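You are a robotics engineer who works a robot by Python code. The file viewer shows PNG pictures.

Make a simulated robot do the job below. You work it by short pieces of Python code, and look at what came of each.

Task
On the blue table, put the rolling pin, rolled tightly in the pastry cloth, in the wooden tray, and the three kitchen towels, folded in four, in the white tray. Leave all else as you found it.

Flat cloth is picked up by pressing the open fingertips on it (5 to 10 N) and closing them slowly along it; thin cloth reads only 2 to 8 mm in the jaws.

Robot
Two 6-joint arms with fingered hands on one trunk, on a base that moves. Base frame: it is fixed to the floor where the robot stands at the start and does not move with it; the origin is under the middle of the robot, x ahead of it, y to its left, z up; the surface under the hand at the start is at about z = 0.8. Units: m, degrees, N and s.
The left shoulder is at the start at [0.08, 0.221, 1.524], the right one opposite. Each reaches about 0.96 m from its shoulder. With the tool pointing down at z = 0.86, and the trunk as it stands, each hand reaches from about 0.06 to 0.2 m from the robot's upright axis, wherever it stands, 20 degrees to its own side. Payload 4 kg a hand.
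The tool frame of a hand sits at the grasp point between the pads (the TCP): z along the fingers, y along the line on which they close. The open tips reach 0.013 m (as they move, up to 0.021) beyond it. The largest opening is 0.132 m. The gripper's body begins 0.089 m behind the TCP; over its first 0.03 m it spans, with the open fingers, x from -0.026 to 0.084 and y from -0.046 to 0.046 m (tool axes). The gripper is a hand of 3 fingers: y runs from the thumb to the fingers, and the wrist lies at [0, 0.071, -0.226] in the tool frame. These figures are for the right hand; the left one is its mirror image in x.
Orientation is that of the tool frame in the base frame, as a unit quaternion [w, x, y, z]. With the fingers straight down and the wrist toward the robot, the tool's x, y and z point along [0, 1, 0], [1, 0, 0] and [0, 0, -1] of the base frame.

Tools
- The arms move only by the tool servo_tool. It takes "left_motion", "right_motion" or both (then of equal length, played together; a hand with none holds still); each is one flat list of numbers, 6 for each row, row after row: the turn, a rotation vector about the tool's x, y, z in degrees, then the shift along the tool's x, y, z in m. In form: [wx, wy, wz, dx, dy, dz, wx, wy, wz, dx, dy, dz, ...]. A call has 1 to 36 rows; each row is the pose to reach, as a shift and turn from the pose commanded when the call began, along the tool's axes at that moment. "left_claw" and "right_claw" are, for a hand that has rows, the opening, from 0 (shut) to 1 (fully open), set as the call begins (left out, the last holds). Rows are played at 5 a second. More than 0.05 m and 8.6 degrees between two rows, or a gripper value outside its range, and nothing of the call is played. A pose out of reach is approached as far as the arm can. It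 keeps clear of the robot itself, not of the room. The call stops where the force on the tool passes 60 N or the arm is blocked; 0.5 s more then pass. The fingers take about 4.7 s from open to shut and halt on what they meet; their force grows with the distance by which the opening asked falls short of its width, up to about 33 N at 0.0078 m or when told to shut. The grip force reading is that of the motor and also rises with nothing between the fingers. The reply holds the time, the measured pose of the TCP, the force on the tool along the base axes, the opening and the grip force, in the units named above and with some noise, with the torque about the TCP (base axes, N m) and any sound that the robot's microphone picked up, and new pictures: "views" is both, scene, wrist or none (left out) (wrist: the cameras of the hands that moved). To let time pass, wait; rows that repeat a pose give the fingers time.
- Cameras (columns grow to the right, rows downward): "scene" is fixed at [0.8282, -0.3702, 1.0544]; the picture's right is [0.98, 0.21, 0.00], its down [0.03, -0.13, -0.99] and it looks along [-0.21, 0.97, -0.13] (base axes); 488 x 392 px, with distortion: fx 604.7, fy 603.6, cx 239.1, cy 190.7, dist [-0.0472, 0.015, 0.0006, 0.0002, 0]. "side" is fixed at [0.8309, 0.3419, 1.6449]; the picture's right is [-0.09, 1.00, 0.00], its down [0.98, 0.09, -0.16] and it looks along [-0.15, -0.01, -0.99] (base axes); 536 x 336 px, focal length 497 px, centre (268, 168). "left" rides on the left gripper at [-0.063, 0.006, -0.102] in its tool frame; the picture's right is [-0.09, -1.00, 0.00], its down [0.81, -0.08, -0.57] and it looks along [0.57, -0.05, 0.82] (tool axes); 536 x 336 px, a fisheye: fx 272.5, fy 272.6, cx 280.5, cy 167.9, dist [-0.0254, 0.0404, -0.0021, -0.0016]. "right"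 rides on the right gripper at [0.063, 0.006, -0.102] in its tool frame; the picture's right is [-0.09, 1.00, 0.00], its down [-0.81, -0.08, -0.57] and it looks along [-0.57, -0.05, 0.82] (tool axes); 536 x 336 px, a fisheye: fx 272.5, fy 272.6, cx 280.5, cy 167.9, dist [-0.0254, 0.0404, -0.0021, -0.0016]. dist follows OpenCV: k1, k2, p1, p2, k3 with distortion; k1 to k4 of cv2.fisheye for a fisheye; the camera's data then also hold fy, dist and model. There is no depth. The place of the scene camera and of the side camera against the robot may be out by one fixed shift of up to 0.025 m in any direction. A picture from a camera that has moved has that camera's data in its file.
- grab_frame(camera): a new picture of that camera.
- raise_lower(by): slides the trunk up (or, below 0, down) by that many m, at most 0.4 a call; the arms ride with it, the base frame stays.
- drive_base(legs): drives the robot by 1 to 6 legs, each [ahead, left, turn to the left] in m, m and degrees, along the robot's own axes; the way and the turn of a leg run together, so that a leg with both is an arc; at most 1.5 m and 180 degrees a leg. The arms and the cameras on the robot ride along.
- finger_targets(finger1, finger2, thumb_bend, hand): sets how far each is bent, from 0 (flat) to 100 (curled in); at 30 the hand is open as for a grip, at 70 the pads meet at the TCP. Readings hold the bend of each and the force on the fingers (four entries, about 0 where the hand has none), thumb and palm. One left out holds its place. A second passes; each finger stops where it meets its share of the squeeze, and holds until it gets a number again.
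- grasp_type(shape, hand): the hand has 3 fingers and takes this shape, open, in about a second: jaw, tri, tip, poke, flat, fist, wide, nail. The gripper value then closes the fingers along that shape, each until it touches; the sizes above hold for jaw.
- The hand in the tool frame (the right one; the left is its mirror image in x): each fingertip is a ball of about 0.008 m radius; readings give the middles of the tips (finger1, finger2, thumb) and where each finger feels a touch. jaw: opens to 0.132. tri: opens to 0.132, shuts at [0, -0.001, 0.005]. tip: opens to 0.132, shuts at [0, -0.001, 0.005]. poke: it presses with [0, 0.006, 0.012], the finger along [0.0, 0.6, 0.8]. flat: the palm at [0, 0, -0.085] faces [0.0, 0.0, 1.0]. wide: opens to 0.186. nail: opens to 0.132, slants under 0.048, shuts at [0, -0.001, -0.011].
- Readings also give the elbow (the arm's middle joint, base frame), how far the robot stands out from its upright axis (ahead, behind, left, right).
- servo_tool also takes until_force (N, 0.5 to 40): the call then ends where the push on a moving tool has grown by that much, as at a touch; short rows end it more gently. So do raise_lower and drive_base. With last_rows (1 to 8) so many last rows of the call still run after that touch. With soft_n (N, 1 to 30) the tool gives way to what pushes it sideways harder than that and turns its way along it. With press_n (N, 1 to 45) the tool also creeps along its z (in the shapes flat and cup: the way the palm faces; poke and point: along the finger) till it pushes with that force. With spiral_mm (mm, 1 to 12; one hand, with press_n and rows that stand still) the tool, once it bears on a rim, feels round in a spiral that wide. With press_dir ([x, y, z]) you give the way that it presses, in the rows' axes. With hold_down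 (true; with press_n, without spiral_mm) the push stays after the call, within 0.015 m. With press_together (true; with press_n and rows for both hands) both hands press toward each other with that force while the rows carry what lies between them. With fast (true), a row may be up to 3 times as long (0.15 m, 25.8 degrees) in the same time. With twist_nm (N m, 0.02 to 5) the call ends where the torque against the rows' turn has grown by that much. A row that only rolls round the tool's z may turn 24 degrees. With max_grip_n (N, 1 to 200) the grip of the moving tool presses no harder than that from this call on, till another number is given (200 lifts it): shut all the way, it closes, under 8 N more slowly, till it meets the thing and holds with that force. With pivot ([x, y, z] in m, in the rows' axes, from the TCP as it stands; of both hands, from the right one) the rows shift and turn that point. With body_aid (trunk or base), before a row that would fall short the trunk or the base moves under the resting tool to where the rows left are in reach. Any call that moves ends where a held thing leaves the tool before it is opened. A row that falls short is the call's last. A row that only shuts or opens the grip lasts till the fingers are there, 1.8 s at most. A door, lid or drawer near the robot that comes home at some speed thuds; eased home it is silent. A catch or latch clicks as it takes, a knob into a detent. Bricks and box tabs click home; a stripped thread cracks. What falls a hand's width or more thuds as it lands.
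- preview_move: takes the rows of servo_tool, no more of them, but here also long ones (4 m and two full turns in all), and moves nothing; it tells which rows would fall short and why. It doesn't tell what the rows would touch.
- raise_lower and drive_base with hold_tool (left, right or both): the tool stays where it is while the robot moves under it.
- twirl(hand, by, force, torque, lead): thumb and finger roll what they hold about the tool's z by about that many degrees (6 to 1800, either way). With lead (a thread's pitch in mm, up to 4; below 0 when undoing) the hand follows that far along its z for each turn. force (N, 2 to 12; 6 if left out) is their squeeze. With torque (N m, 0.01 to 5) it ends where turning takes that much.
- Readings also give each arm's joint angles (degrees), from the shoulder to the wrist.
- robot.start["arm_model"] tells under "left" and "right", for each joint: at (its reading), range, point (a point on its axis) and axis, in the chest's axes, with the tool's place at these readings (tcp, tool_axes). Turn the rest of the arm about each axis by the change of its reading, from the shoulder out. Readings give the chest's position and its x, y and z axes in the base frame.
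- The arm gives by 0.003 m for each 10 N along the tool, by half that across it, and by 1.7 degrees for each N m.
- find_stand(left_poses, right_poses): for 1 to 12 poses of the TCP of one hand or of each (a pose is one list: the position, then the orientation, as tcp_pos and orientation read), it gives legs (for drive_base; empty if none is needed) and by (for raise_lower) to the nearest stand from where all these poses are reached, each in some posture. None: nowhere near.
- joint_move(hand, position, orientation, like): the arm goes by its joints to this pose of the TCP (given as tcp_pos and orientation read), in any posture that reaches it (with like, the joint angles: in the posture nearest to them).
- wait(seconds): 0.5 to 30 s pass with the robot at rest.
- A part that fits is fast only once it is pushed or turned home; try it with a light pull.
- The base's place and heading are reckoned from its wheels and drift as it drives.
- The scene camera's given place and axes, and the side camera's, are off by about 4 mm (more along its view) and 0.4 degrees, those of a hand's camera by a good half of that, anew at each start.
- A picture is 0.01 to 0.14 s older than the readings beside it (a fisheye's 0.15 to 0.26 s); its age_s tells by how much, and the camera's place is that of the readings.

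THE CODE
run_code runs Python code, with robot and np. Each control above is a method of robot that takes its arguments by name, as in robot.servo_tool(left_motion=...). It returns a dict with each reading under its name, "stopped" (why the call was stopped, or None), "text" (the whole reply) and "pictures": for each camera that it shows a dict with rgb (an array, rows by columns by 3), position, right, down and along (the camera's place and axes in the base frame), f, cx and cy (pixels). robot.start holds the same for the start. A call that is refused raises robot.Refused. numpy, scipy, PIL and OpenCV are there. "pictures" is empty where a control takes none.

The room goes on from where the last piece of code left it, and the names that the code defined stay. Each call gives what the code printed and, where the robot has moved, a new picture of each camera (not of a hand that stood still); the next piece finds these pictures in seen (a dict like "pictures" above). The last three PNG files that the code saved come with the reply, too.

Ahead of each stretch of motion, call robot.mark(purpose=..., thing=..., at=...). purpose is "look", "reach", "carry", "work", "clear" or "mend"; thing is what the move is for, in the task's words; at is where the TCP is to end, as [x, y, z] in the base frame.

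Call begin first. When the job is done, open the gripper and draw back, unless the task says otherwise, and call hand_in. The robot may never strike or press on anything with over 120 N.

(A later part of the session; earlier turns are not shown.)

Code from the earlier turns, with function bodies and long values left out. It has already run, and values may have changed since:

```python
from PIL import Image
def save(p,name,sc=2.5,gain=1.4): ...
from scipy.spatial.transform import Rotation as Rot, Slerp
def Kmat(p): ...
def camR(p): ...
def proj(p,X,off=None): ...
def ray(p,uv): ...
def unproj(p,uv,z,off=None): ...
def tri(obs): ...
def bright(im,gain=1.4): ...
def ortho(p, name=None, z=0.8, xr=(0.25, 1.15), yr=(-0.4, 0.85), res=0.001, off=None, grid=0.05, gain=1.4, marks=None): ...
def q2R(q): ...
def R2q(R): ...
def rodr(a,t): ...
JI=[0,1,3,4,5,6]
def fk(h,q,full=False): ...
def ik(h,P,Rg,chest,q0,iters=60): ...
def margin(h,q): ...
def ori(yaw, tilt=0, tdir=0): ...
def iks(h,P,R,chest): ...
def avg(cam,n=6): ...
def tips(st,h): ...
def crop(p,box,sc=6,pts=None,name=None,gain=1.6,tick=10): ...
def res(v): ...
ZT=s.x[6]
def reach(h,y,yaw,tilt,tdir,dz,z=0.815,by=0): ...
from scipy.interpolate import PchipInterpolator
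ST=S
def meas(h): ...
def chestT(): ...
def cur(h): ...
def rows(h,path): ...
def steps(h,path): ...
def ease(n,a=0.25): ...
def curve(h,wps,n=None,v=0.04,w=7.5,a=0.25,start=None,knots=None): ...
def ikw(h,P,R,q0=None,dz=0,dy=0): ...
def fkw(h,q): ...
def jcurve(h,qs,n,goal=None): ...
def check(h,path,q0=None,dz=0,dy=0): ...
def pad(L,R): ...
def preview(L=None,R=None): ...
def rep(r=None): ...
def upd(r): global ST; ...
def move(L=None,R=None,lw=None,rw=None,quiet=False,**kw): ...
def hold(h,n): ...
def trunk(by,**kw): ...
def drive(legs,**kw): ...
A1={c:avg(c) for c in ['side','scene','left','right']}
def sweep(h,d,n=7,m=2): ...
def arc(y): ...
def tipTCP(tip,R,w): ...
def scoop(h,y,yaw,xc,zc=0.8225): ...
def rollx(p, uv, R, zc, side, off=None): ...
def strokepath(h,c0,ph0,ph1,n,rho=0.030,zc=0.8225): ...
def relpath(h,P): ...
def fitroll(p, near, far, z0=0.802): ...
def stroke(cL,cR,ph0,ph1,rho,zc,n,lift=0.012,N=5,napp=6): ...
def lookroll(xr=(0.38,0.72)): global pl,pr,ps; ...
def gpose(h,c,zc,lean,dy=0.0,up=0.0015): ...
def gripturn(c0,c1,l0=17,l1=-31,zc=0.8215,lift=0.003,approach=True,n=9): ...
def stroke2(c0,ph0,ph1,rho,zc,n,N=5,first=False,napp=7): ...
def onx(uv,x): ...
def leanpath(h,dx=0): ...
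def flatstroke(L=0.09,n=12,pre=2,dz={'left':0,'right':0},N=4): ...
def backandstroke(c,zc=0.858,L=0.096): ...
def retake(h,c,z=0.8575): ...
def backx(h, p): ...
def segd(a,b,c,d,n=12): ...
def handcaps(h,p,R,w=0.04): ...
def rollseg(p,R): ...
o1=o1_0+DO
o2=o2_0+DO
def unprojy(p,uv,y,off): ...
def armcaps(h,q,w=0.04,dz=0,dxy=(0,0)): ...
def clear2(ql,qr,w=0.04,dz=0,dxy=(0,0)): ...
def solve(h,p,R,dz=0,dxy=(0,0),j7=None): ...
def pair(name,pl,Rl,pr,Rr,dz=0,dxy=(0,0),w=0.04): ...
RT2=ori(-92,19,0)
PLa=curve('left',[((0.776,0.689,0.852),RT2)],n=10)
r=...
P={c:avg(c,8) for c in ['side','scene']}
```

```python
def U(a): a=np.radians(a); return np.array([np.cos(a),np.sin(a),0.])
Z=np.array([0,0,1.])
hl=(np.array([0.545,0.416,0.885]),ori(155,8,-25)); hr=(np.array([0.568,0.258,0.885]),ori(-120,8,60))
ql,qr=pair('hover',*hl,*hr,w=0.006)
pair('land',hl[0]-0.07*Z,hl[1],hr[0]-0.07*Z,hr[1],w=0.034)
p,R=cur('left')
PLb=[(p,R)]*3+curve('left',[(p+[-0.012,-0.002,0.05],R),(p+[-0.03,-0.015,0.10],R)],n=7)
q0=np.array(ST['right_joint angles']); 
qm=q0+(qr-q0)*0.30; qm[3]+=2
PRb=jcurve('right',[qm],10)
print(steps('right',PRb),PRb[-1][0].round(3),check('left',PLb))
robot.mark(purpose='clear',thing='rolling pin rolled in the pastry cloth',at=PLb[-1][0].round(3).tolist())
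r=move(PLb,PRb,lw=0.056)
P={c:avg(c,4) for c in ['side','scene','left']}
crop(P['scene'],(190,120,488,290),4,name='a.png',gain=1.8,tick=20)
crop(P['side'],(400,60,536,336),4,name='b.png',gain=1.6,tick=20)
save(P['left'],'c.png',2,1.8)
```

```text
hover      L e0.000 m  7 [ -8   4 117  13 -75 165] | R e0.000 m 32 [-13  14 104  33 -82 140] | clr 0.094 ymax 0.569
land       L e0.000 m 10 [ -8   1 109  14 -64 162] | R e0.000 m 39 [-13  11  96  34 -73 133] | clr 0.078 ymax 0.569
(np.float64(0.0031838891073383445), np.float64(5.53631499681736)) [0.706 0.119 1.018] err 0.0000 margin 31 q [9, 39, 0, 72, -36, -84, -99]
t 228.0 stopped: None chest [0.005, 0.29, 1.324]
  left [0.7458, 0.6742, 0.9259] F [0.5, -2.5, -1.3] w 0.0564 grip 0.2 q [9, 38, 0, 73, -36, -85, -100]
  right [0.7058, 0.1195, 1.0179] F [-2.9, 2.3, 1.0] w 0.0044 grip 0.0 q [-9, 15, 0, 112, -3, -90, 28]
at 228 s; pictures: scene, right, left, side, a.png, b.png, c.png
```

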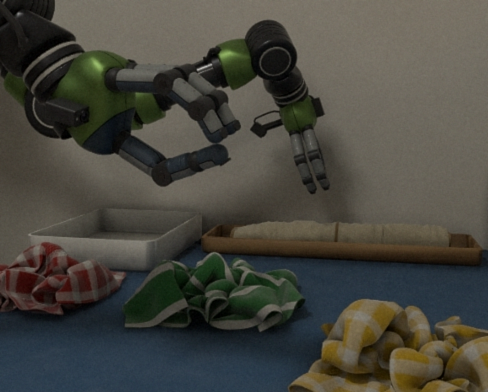

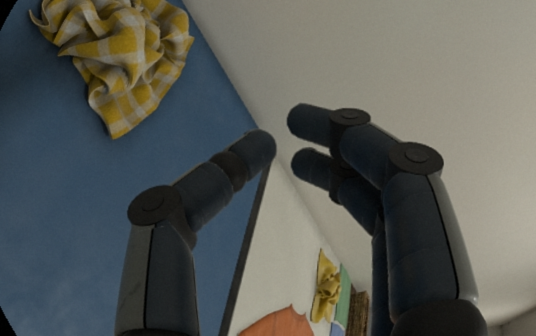

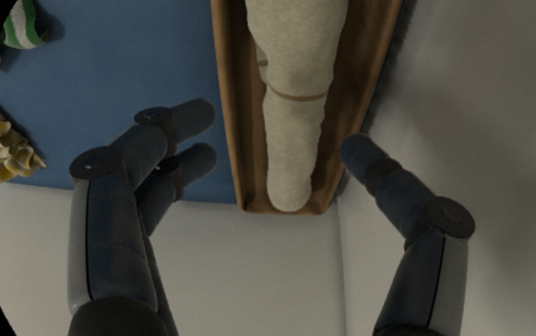

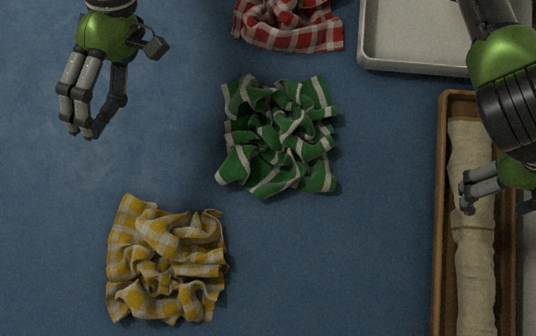

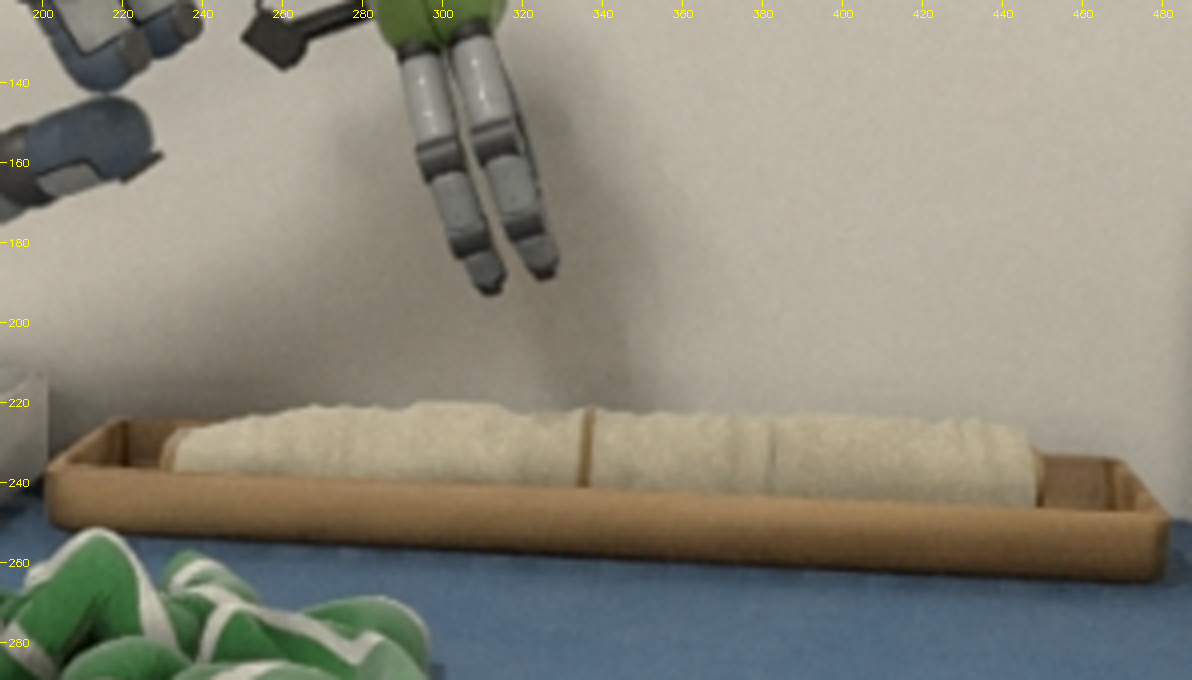

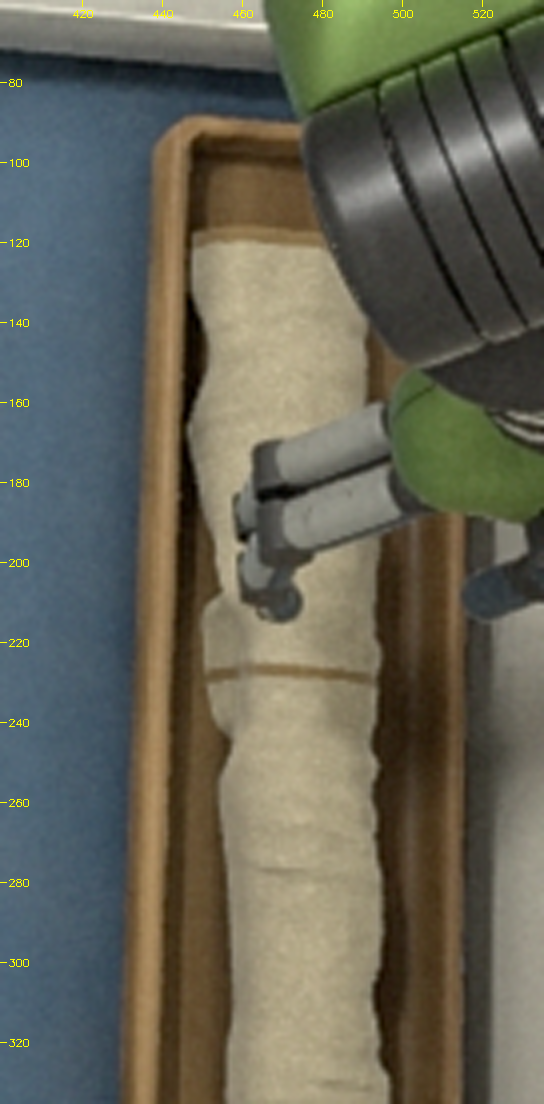

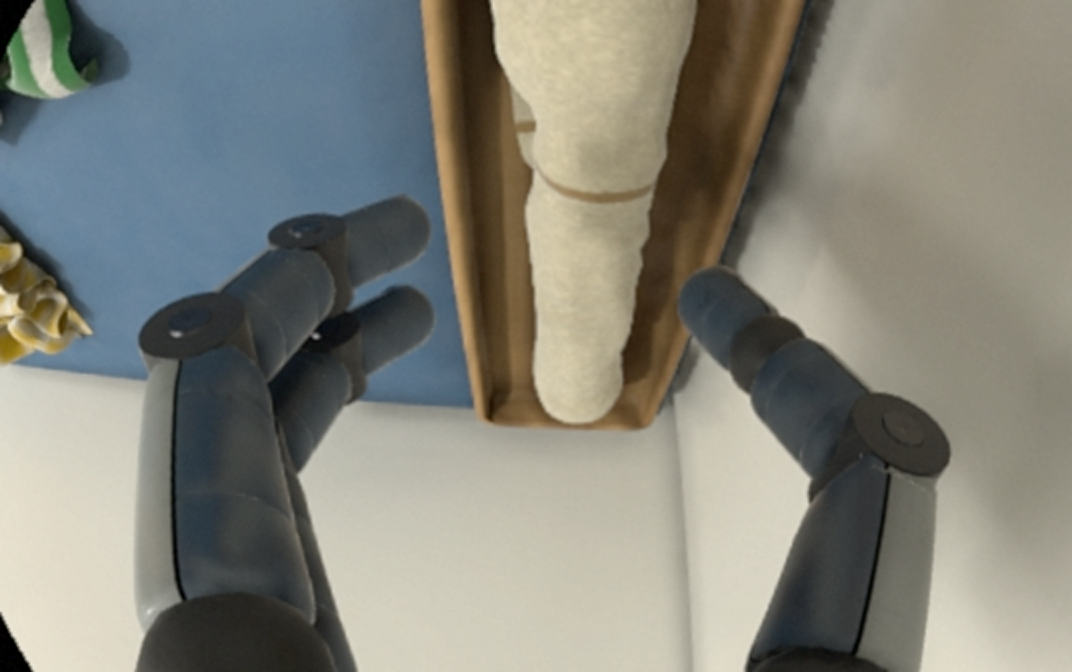

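```python
hl=(np.array([0.545,0.416,0.89]),ori(147,8,-33)); hr=(np.array([0.568,0.258,0.89]),ori(-120,8,60))
ql,qr=pair('hover',*hl,*hr,w=0.006)
def jpath(h,qs,n,a=0.12):
    Q=np.array([ST[h+'_joint angles']]+list(qs),float); d=np.abs(np.diff(Q,axis=0)).max(1); s=np.r_[0,np.cumsum(d)]/d.sum()
    f=PchipInterpolator(s,Q); p0,R0=cur(h); a0,B=fkw(h,Q[0]); u=ease(n,a); out=[]
    rv=Rot.from_matrix(R0@B.T).as_rotvec()
    for t in u:
        p,R=fkw(h,f(t)); out.append((p+(p0-a0)*(1-t),Rot.from_rotvec(rv*(1-t)).as_matrix()@R))
    return out,[f(t) for t in u]
L,QL=jpath('left',[ql],33); Rr,QR=jpath('right',[qr],33)
print(steps('left',L),steps('right',Rr))
print(np.round([clear2(a,b,0.03) for a,b in zip(QL,QR)],2))
print([p.round(3).tolist() for p,_ in L[::4]]); print([p.round(3).tolist() for p,_ in Rr[::4]])
print(max(max(max(a[1],b[1])+r for a,b,r in armcaps('left',q)) for q in QL), min(min(min(a[2],b[2])-r for a,b,r in armcaps('left',q)) for q in QL))
print(preview(L,Rr))
```

```text
hover      L e0.000 m 15 [ -6   5 117  20 -78 157] | R e0.000 m 32 [-13  15 104  33 -83 140] | clr 0.094 ymax 0.569
(np.float64(0.025983060002703413), np.float64(8.781566754159545)) (np.float64(0.010732777414543492), np.float64(4.079209173559416))
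[0.31 0.31 0.3  0.3  0.29 0.28 0.28 0.27 0.27 0.26 0.25 0.25 0.24 0.23
 0.23 0.22 0.21 0.2  0.18 0.17 0.16 0.15 0.14 0.13 0.12 0.11 0.11 0.11
 0.1  0.1  0.09 0.08 0.08]
[[0.75, 0.67, 0.926], [0.783, 0.632, 0.939], [0.801, 0.607, 0.966], [0.792, 0.601, 0.984], [0.758, 0.6, 0.98], [0.708, 0.585, 0.952], [0.649, 0.543, 0.915], [0.586, 0.471, 0.89], [0.545, 0.416, 0.89]]
[[0.706, 0.119, 1.017], [0.701, 0.122, 1.003], [0.691, 0.128, 0.983], [0.677, 0.139, 0.96], [0.659, 0.156, 0.937], [0.638, 0.178, 0.917], [0.613, 0.205, 0.901], [0.586, 0.237, 0.892], [0.568, 0.258, 0.89]]
0.7341025157602675 0.8613253879100256
left hand would fall short: row 23, 24, 25, 26, 27, 28, 29, 30, 31, 32, 33 (row 23: joint 6 at its end (1 is at the shoulder); short by 0.005 m and 95.0 degrees; another posture of the arm reaches the last pose; with body_aid the robot looks for a place from which the rows are in reach)
left fingertips at the last pose, as now bent (base frame): [[0.523, 0.445, 0.881], [0.51, 0.424, 0.881], [0.577, 0.395, 0.892]]
right fingertips at the last pose, as now bent (base frame): [[0.573, 0.243, 0.883], [0.553, 0.255, 0.883], [0.574, 0.269, 0.888]]
at 228 s; pictures: scene, side
```

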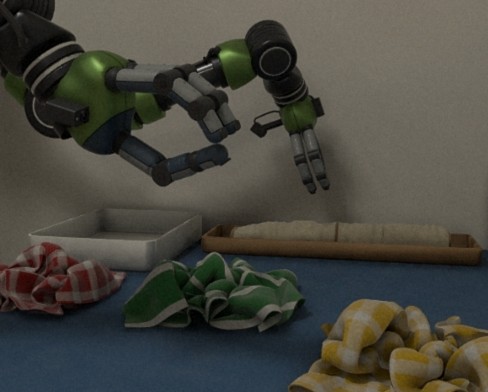

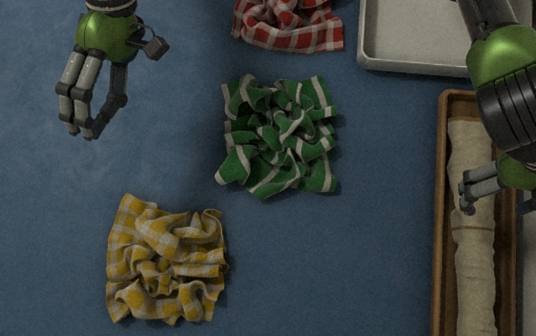

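```python
def rows(h,path):
    p0,R0=cur(h); out=[]; prev=np.zeros(3)
    for p,R in path:
        v=np.degrees(Rot.from_matrix(R0.T@R).as_rotvec()); n=np.linalg.norm(v)
        if n>1e-6:
            alt=v*(1-360/n)
            if np.linalg.norm(alt-prev)<np.linalg.norm(v-prev): v=alt
        prev=v
        out+=list(v)+list(R0.T@(np.array(p)-p0))
    return [float(v) for v in out]
L,QL=jpath('left',[ql],36,0.1); Rr,QR=jpath('right',[qr],36,0.2)
rw_=np.array(rows('left',L)).reshape(-1,6); print(np.linalg.norm(np.diff(rw_[:,:3],axis=0),axis=1).round(1), steps('left',L))
print(preview(L,Rr))
```

```text
[ 4.5  6.7  7.9  7.9  7.9  7.9  7.9  7.9  7.9  7.9  7.9  7.9  7.9  8.
  8.   8.   8.1  8.1  8.2  8.3  8.4  8.6  8.8  9.   9.3  9.6 10.  10.5
 11.  11.7 12.4 13.3 12.   8.4  4.4] (np.float64(0.023885205898697137), np.float64(7.925633452512026))
every row is in reach
left fingertips at the last pose, as now bent (base frame): [[0.523, 0.445, 0.881], [0.51, 0.424, 0.881], [0.577, 0.395, 0.892]]
right fingertips at the last pose, as now bent (base frame): [[0.573, 0.243, 0.883], [0.553, 0.255, 0.883], [0.574, 0.269, 0.888]]
at 228 s; pictures: scene, side
```

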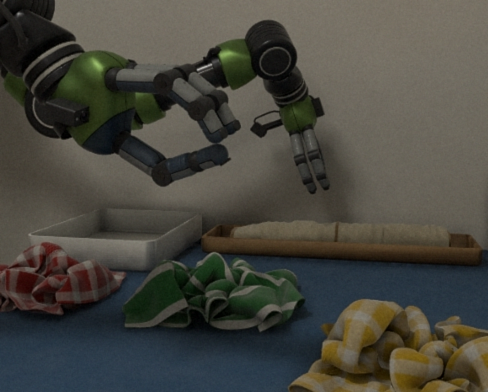

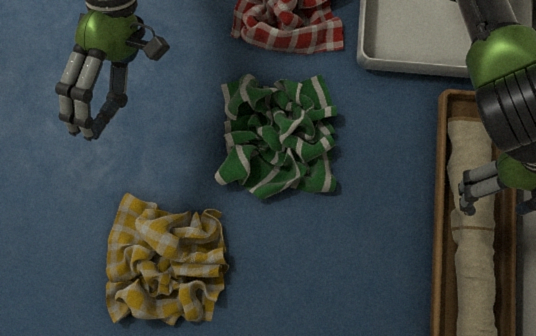

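```python
robot.mark(purpose='reach',thing='green kitchen towel',at=[0.545,0.416,0.89])
try:
    r=move(L,Rr,lw=0.013,rw=0.013)
except robot.Refused as e:
    print('refused',e)
    r=move(L[:20],Rr[:20],lw=0.013,rw=0.013)
    if not r['stopped']: r=move(L[20:],Rr[20:])
P={c:avg(c,6) for c in ['side','scene','left','right']}
save(P['left'],'a.png',2,2.0); save(P['right'],'b.png',2,2.0)
```

```text
t 235.6 stopped: None chest [0.004, 0.289, 1.324]
  left [0.5449, 0.4153, 0.891] F [1.1, 0.7, 0.2] w 0.0123 grip 0.1 q [-6, 5, 0, 117, 20, -79, 157]
  right [0.5674, 0.2579, 0.8902] F [0.2, 0.3, 0.2] w 0.0118 grip 0.1 q [-13, 14, 0, 105, 33, -83, 140]
at 236 s; pictures: scene, right, left, side, a.png, b.png
```

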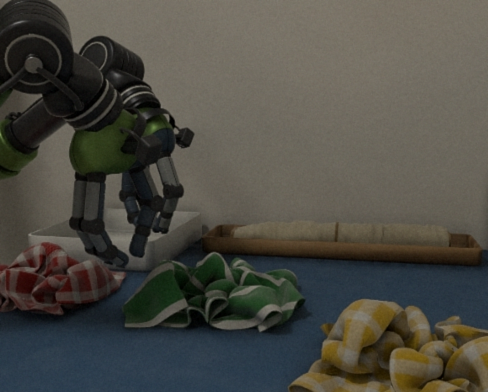

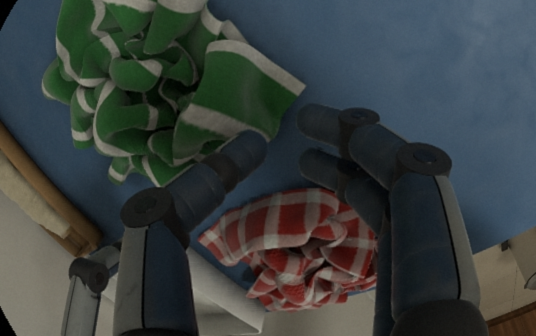

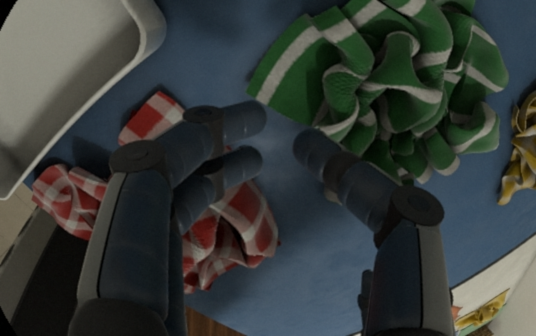

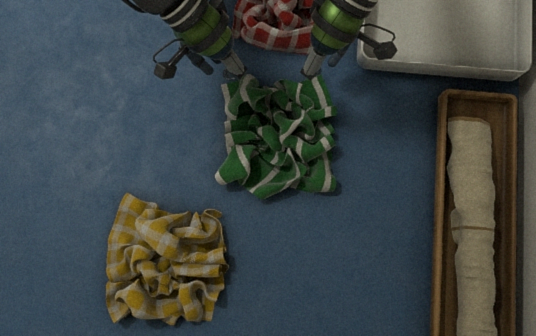

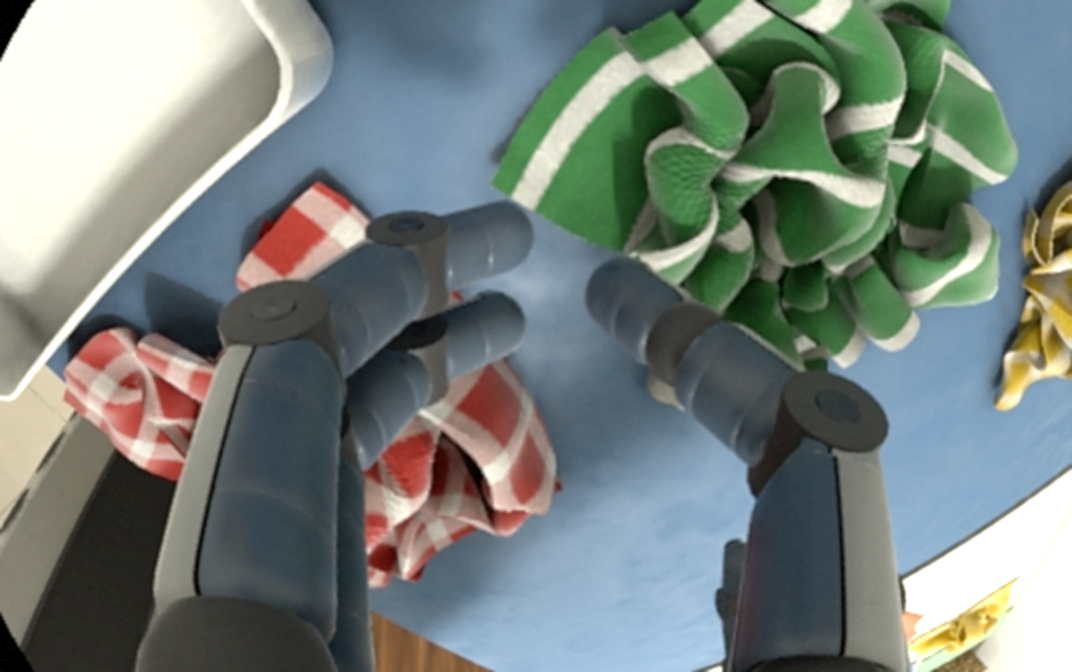

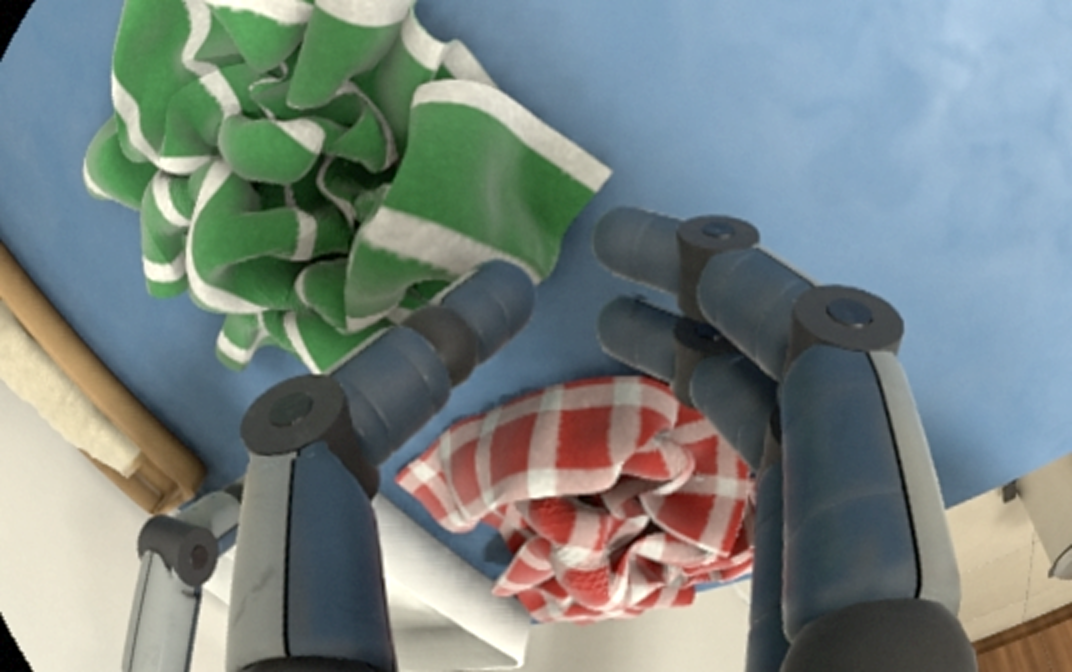

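```python
sd=lambda x,y:proj(P['side'],[x,y,0.805],o1)[0]
print('L corner',tri([(P['left'],(245.3,91.8)),(P['side'],sd(0.5315,0.421),o1)]), unproj(P['left'],(245.3,91.8),0.804))
print('L stripe a',tri([(P['left'],(262.5,103.5)),(P['side'],sd(0.5405,0.4045),o1)]))
print('L stripe b',tri([(P['left'],(321,35)),(P['side'],sd(0.593,0.425),o1)]))
print('L edge',tri([(P['left'],(311,124.5)),(P['side'],sd(0.5495,0.385),o1)]))
print('R corner',tri([(P['right'],(305.8,86.3)),(P['side'],sd(0.565,0.2505),o1),(P['scene'],(124,326.5),o2)]), unproj(P['right'],(305.8,86.3),0.804))
print('R edge',tri([(P['right'],(206,51)),(P['scene'],(187,306),o2)]))
print('R top',tri([(P['right'],(192,103)),(P['scene'],(173,269),o2)]))
print('R near',tri([(P['right'],(272,139)),(P['scene'],(123,306),o2)]))
a=ortho(P['left'],None,z=0.805,xr=(0.50,0.64),yr=(0.36,0.48),res=0.00025,grid=0.02,gain=2)
b=ortho(P['right'],None,z=0.805,xr=(0.53,0.67),yr=(0.22,0.34),res=0.00025,grid=0.02,gain=2)
Image.fromarray(np.hstack([b[:560,:480],a[:560,:480]])).save('a.png')
```

```text
L corner (array([0.53215902, 0.42101864, 0.80622467]), [np.float64(0.00026749654263536556), np.float64(0.0002674965426353199)]) [[0.53203483 0.4204505  0.804     ]]
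L stripe a (array([0.53812736, 0.40456754, 0.79991108]), [np.float64(0.0005472271952358092), np.float64(0.0005472271952359098)])
L stripe b (array([0.5957498 , 0.4285729 , 0.80538098]), [np.float64(0.004465550324628342), np.float64(0.004465550324628491)])
L edge (array([0.56056512, 0.38520468, 0.83102292]), [np.float64(0.0023220093967840365), np.float64(0.002322009396784078)])
R corner (array([0.56567472, 0.25076874, 0.80344573]), [np.float64(0.0009461066214079457), np.float64(0.0012325516418507875), np.float64(0.00038531462435148066)]) [[0.56668027 0.25103506 0.804     ]]
R edge (array([0.62823196, 0.28802228, 0.81931887]), [np.float64(0.0005807046762126807), np.float64(0.000580704676212817)])
R top (array([0.60817798, 0.29712614, 0.85902658]), [np.float64(0.00039662759249790505), np.float64(0.0003966275924979903)])
R near (array([0.54667294, 0.29443259, 0.81122028]), [np.float64(2.6270291205142254e-07), np.float64(2.6270291216029306e-07)])
at 236 s; pictures: a.png
```

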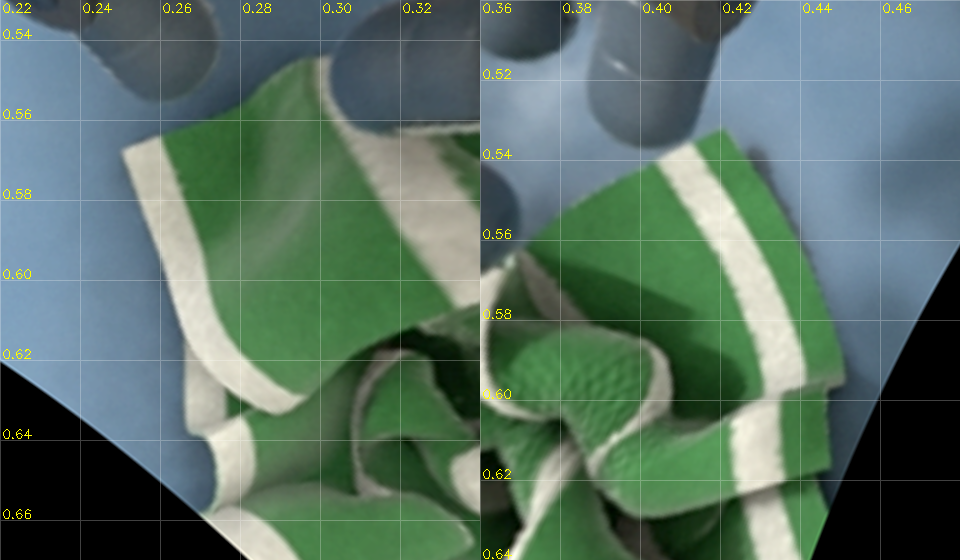

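```python
def fT(mid,R,w): return np.array(mid,float)-R@np.array([0,w/2+0.008,0.005])
def oriT(yaw,lean): return ori(yaw,lean,yaw+180)   # lean>0: thumb raised
ZC=ZT+0.002+0.008   # tip centre when standing on one layer
print(ZT,ZC)
C={'left':dict(mid=np.array([0.547,0.4175,ZC]),yaw=154,d=0.028*U(175)),'right':dict(mid=np.array([0.5726,0.265,ZC]),yaw=-118,d=0.04*U(-118))}
def landpath(h,c,w=0.012,lean=13,up=0.005,n=8):
    R=oriT(c['yaw'],lean); p=fT(c['mid'],R,w)
    return curve(h,[(p+0.03*Z+0.006*U(c['yaw']),R),(p+up*Z,R)],n=n)
L=landpath('left',C['left']); Rr=landpath('right',C['right'])
print(check('left',L),check('right',Rr),L[-1][0],Rr[-1][0])
robot.mark(purpose='reach',thing='green kitchen towel',at=L[-1][0].round(3).tolist())
r=move(L,Rr)
P={c:avg(c,3) for c in ['left','right']}
a=crop(P['left'],(170,40,400,210),4,name='a.png',gain=2.2,tick=20); b=crop(P['right'],(170,40,400,210),4,name='b.png',gain=2.2,tick=20)
```

```text
0.8019981450090494 0.8119981450090494
err 0.0000 margin 12 q [-7, 0, 0, 109, 18, -60, 159] err 0.0000 margin 33 q [-13, 12, 0, 95, 40, -71, 130] [0.55824969 0.41201316 0.82501931] [0.57847611 0.27605135 0.82501931]
t 237.6 stopped: None chest [0.004, 0.289, 1.324]
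  left [0.5583, 0.412, 0.826] F [1.5, 0.1, 0.3] w 0.0123 grip 0.1 q [-7, 0, 0, 110, 17, -60, 160]
  right [0.5783, 0.2761, 0.8247] F [-1.0, -0.4, 0.6] w 0.0118 grip 0.0 q [-13, 12, 0, 96, 39, -71, 131]
at 238 s; pictures: scene, right, left, side, a.png, b.png
```

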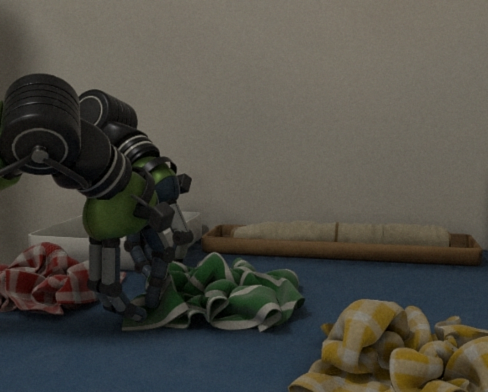

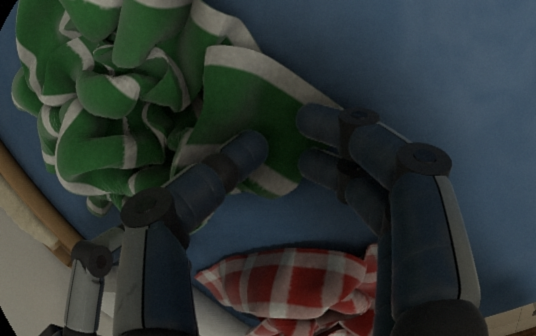

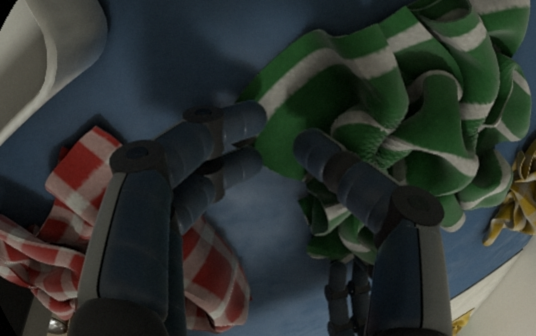

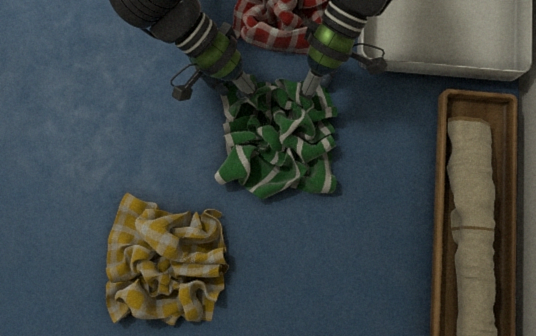

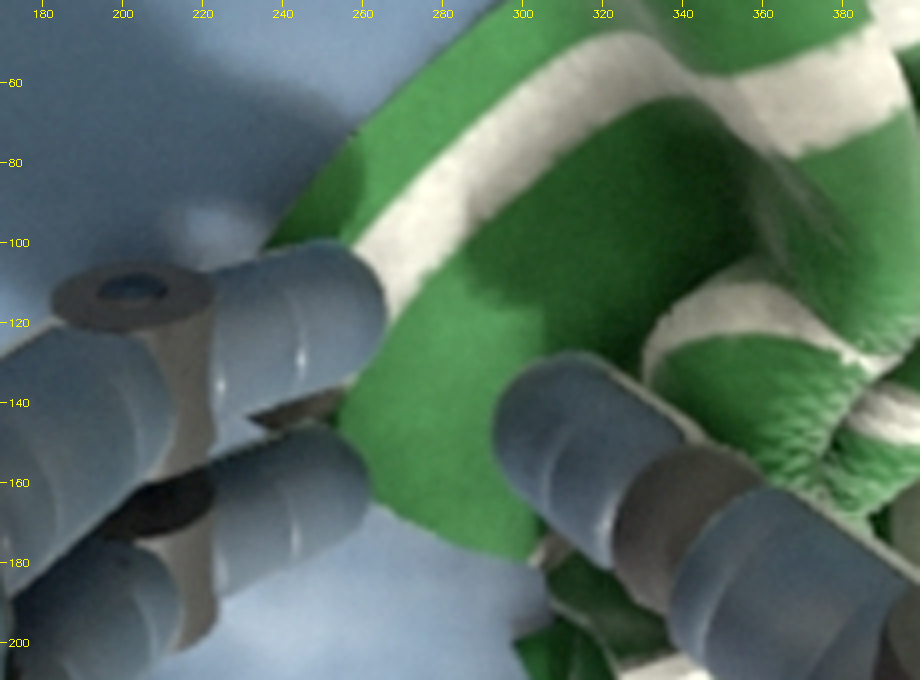

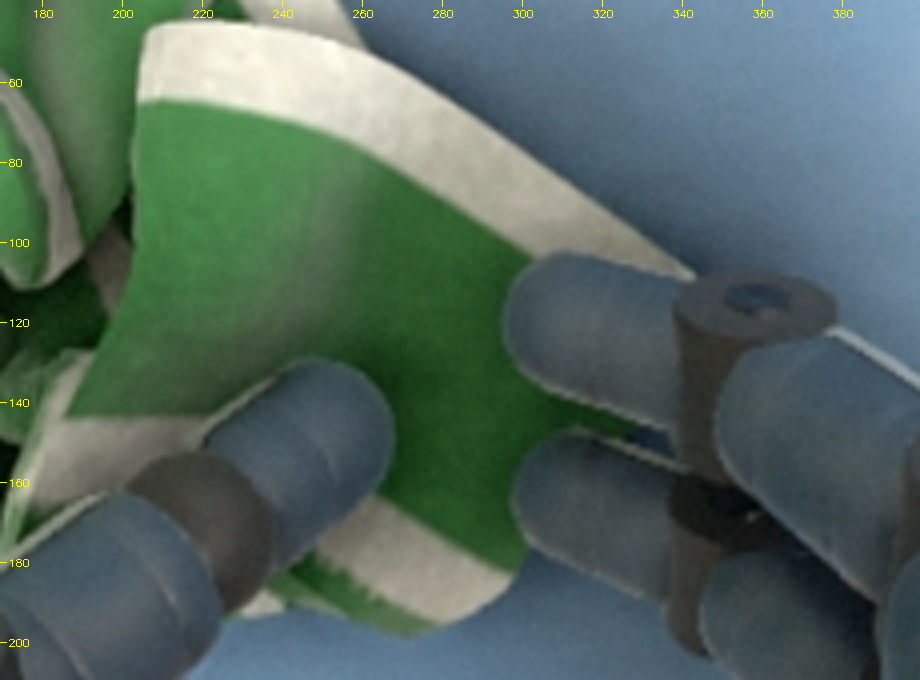

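```python
def down(h,d,n): 
    p,R=cur(h); return [(p-Z*d*min(1,(i+1)/2),R) for i in range(n)]
def fmid(h):
    t=np.array(tips(ST,h)); return (t[0]+t[1])/2
def dragpath(h,c,w0,w1,lean0,lean1,n=8):
    p0,R0=cur(h); m0=p0+R0@np.array([0,w0/2+0.008,0.005]); out=[]
    u=ease(n,0.25)
    for i in range(n):
        w=min(w1,w0+0.028*0.2*(i+1)); s=np.clip((i+1-2)/(n-2),0,1); s=s*s*(3-2*s)
        R=oriT(c['yaw'],lean0+(lean1-lean0)*s)
        out.append((fT(m0+c['d']*u[i],R,w),R))
    return out
robot.mark(purpose='work',thing='green kitchen towel',at=[0.54,0.41,0.817])
r=move(down('left',0.004,3),down('right',0.004,3),press_n=4)
print(fmid('left').round(4),fmid('right').round(4),r['left_finger forces'],r['right_finger forces'])
L=dragpath('left',C['left'],0.012,0.034,13,-1); Rr=dragpath('right',C['right'],0.012,0.034,13,-1)
print(check('left',L),check('right',Rr))
r=move(L,Rr,lw=0.035,rw=0.035,press_n=4)
print(np.round(tips(ST,'left'),4),np.round(tips(ST,'right'),4),r['left_finger forces'],r['right_finger forces'])
P={c:avg(c,3) for c in ['left','right']}
a=crop(P['left'],(150,20,420,210),4,name='a.png',gain=2.2,tick=20); b=crop(P['right'],(150,20,420,210),4,name='b.png',gain=2.2,tick=20)
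```

```text
t 238.5 stopped: None chest [0.003, 0.289, 1.324]
  left [0.5595, 0.4111, 0.8182] F [1.3, 0.1, 0.8] w 0.0123 grip 0.2 q [-7, 0, 0, 109, 18, -58, 159]
  right [0.579, 0.2764, 0.8182] F [-1.0, 0.2, 2.4] w 0.012 grip 0.1 q [-13, 12, 0, 95, 39, -70, 130]
[0.5477 0.4159 0.81  ] [0.5728 0.266  0.8101] [0.0, 0.0, 0.0, 0.1, 0.0, 0.0] [0.1, 0.0, 0.0, 0.0, 0.0, 0.0]
err 0.0001 margin 8 q [-10, 6, 0, 105, 10, -73, 164] err 0.0001 margin 35 q [-15, 15, 0, 92, 28, -80, 135]
t 240.8 stopped: None chest [0.003, 0.289, 1.324]
  left [0.5433, 0.408, 0.8144] F [2.2, -0.2, 5.0] w 0.0205 grip 0.8 q [-10, 6, 0, 105, 10, -73, 165]
  right [0.5663, 0.2537, 0.8145] F [0.4, 0.7, 5.2] w 0.019 grip 0.8 q [-15, 15, 0, 94, 28, -80, 136]
[[0.5307 0.428  0.8097]
 [0.523  0.4036 0.8105]
 [0.5577 0.4014 0.8107]] [[0.5691 0.2332 0.8106]
 [0.5474 0.2426 0.8109]
 [0.5718 0.2664 0.8115]] [0.0, 0.0, 0.0, 0.0, 0.0, 0.0] [0.0, 0.1, 0.0, 0.0, 0.1, 0.0]
at 241 s; pictures: scene, right, left, side, a.png, b.png
```

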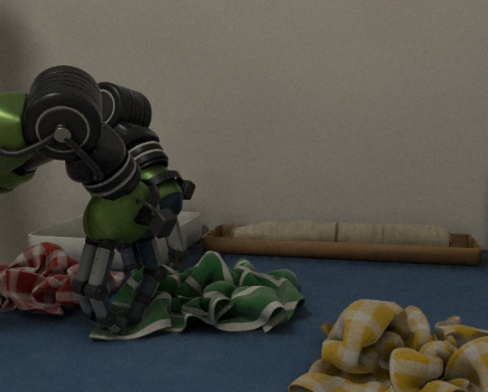

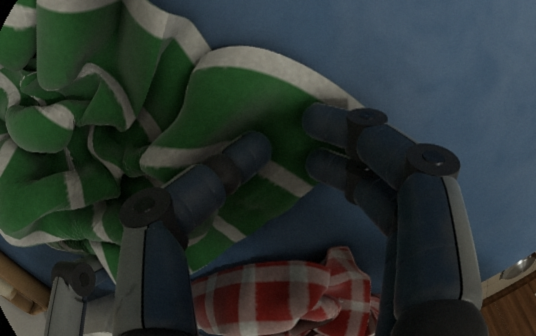

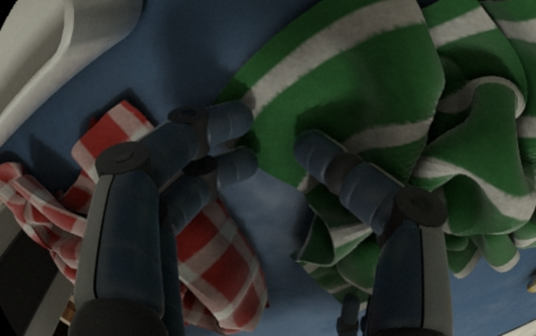

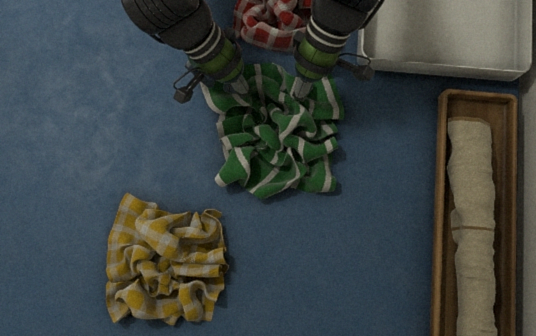

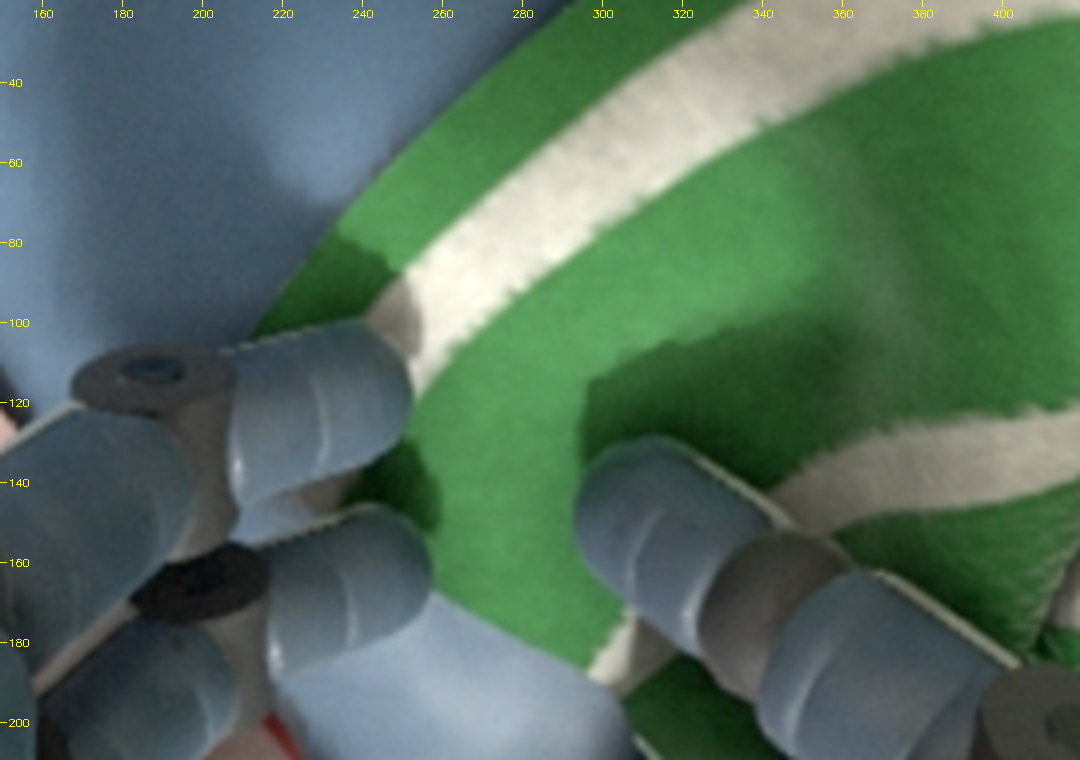

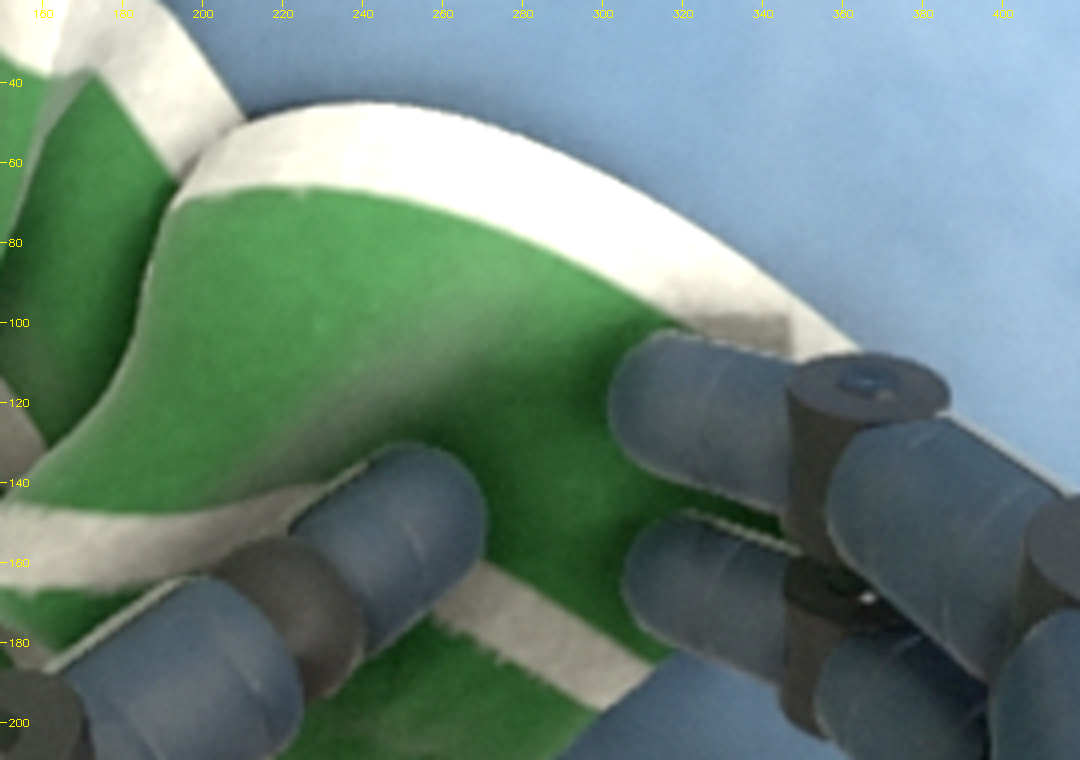

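```python
def reseat(h,c,inw,w=0.035):
    m=fmid(h); m[2]=0.811; R=oriT(c['yaw'],-1); p=fT(m-inw*U(c['yaw']),R,w); p0,_=meas(h)
    return [((p0+p)/2+0.005*Z,R),(p+0.005*Z,R),(p+0.004*Z,R),(p-0.001*Z,R)]
L=reseat('left',C['left'],0.0015); Rr=reseat('right',C['right'],-0.001)
r=move(L,Rr,lw=0.035,rw=0.035)
r=move(down('left',0.002,3),down('right',0.002,3),press_n=7)
print(np.round(tips(ST,'left'),4),np.round(tips(ST,'right'),4))
P0={c:robot.grab_frame(camera=c)['pictures'][c] for c in ['left','right']}
r=move(hold('left',9),hold('right',9),lw=0,rw=0,press_n=7,max_grip_n=200)
print(r['left_fingertips'],r['right_fingertips'],r['left_finger forces'],r['right_finger forces'])
P={c:avg(c,3) for c in ['left','right']}
f=lambda p:crop(p,(170,40,400,210),3,gain=2.2,tick=20)
Image.fromarray(np.vstack([np.hstack([np.array(f(P0['left'])),np.array(f(P0['right']))]),np.hstack([np.array(f(P['left'])),np.array(f(P['right']))])])).save('a.png')
```

```text
t 242.2 stopped: None chest [0.003, 0.289, 1.324]
  left [0.551, 0.4036, 0.8147] F [0.2, 0.3, 4.4] w 0.0346 grip 0.0 q [-11, 7, 0, 104, 10, -73, 165]
  right [0.5693, 0.2589, 0.8149] F [0.5, -0.9, 6.0] w 0.0361 grip 0.0 q [-16, 15, 0, 93, 27, -80, 136]
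t 243.5 stopped: None chest [0.002, 0.289, 1.324]
  left [0.5511, 0.4033, 0.8151] F [-0.7, 1.1, 7.1] w 0.0355 grip 0.2 q [-11, 7, 0, 104, 10, -73, 165]
  right [0.5694, 0.259, 0.815] F [-1.0, -1.2, 8.2] w 0.0355 grip 0.1 q [-16, 15, 0, 93, 28, -79, 136]
[[0.5335 0.4252 0.8106]
 [0.5234 0.4033 0.8093]
 [0.5756 0.3923 0.8106]] [[0.5682 0.2313 0.8105]
 [0.5474 0.2428 0.8106]
 [0.5816 0.2818 0.8112]]
t 247.8 stopped: None chest [0.002, 0.289, 1.324]
  left [0.5513, 0.4035, 0.8142] F [0.5, -0.9, 6.0] w 0.0 grip 32.6 q [-11, 7, 0, 104, 10, -73, 165]
  right [0.5697, 0.2593, 0.8147] F [-0.1, 0.5, 6.9] w 0.0 grip 33.6 q [-16, 16, 0, 92, 27, -79, 136]
[[-0.0123, 0.0018, 0.0046], [0.012, -0.0004, 0.0052], [0.0001, -0.0079, 0.0027]] [[0.0121, 0.0015, 0.005], [-0.0118, 0.0019, 0.0042], [-0.0007, -0.0073, 0.0028]] [0.0, 0.0, 0.0, 0.0, 0.0, 0.1] [0.0, 0.0, 0.0, 0.0, 0.0, 0.1]
at 248 s; pictures: scene, right, left, side, a.png
```

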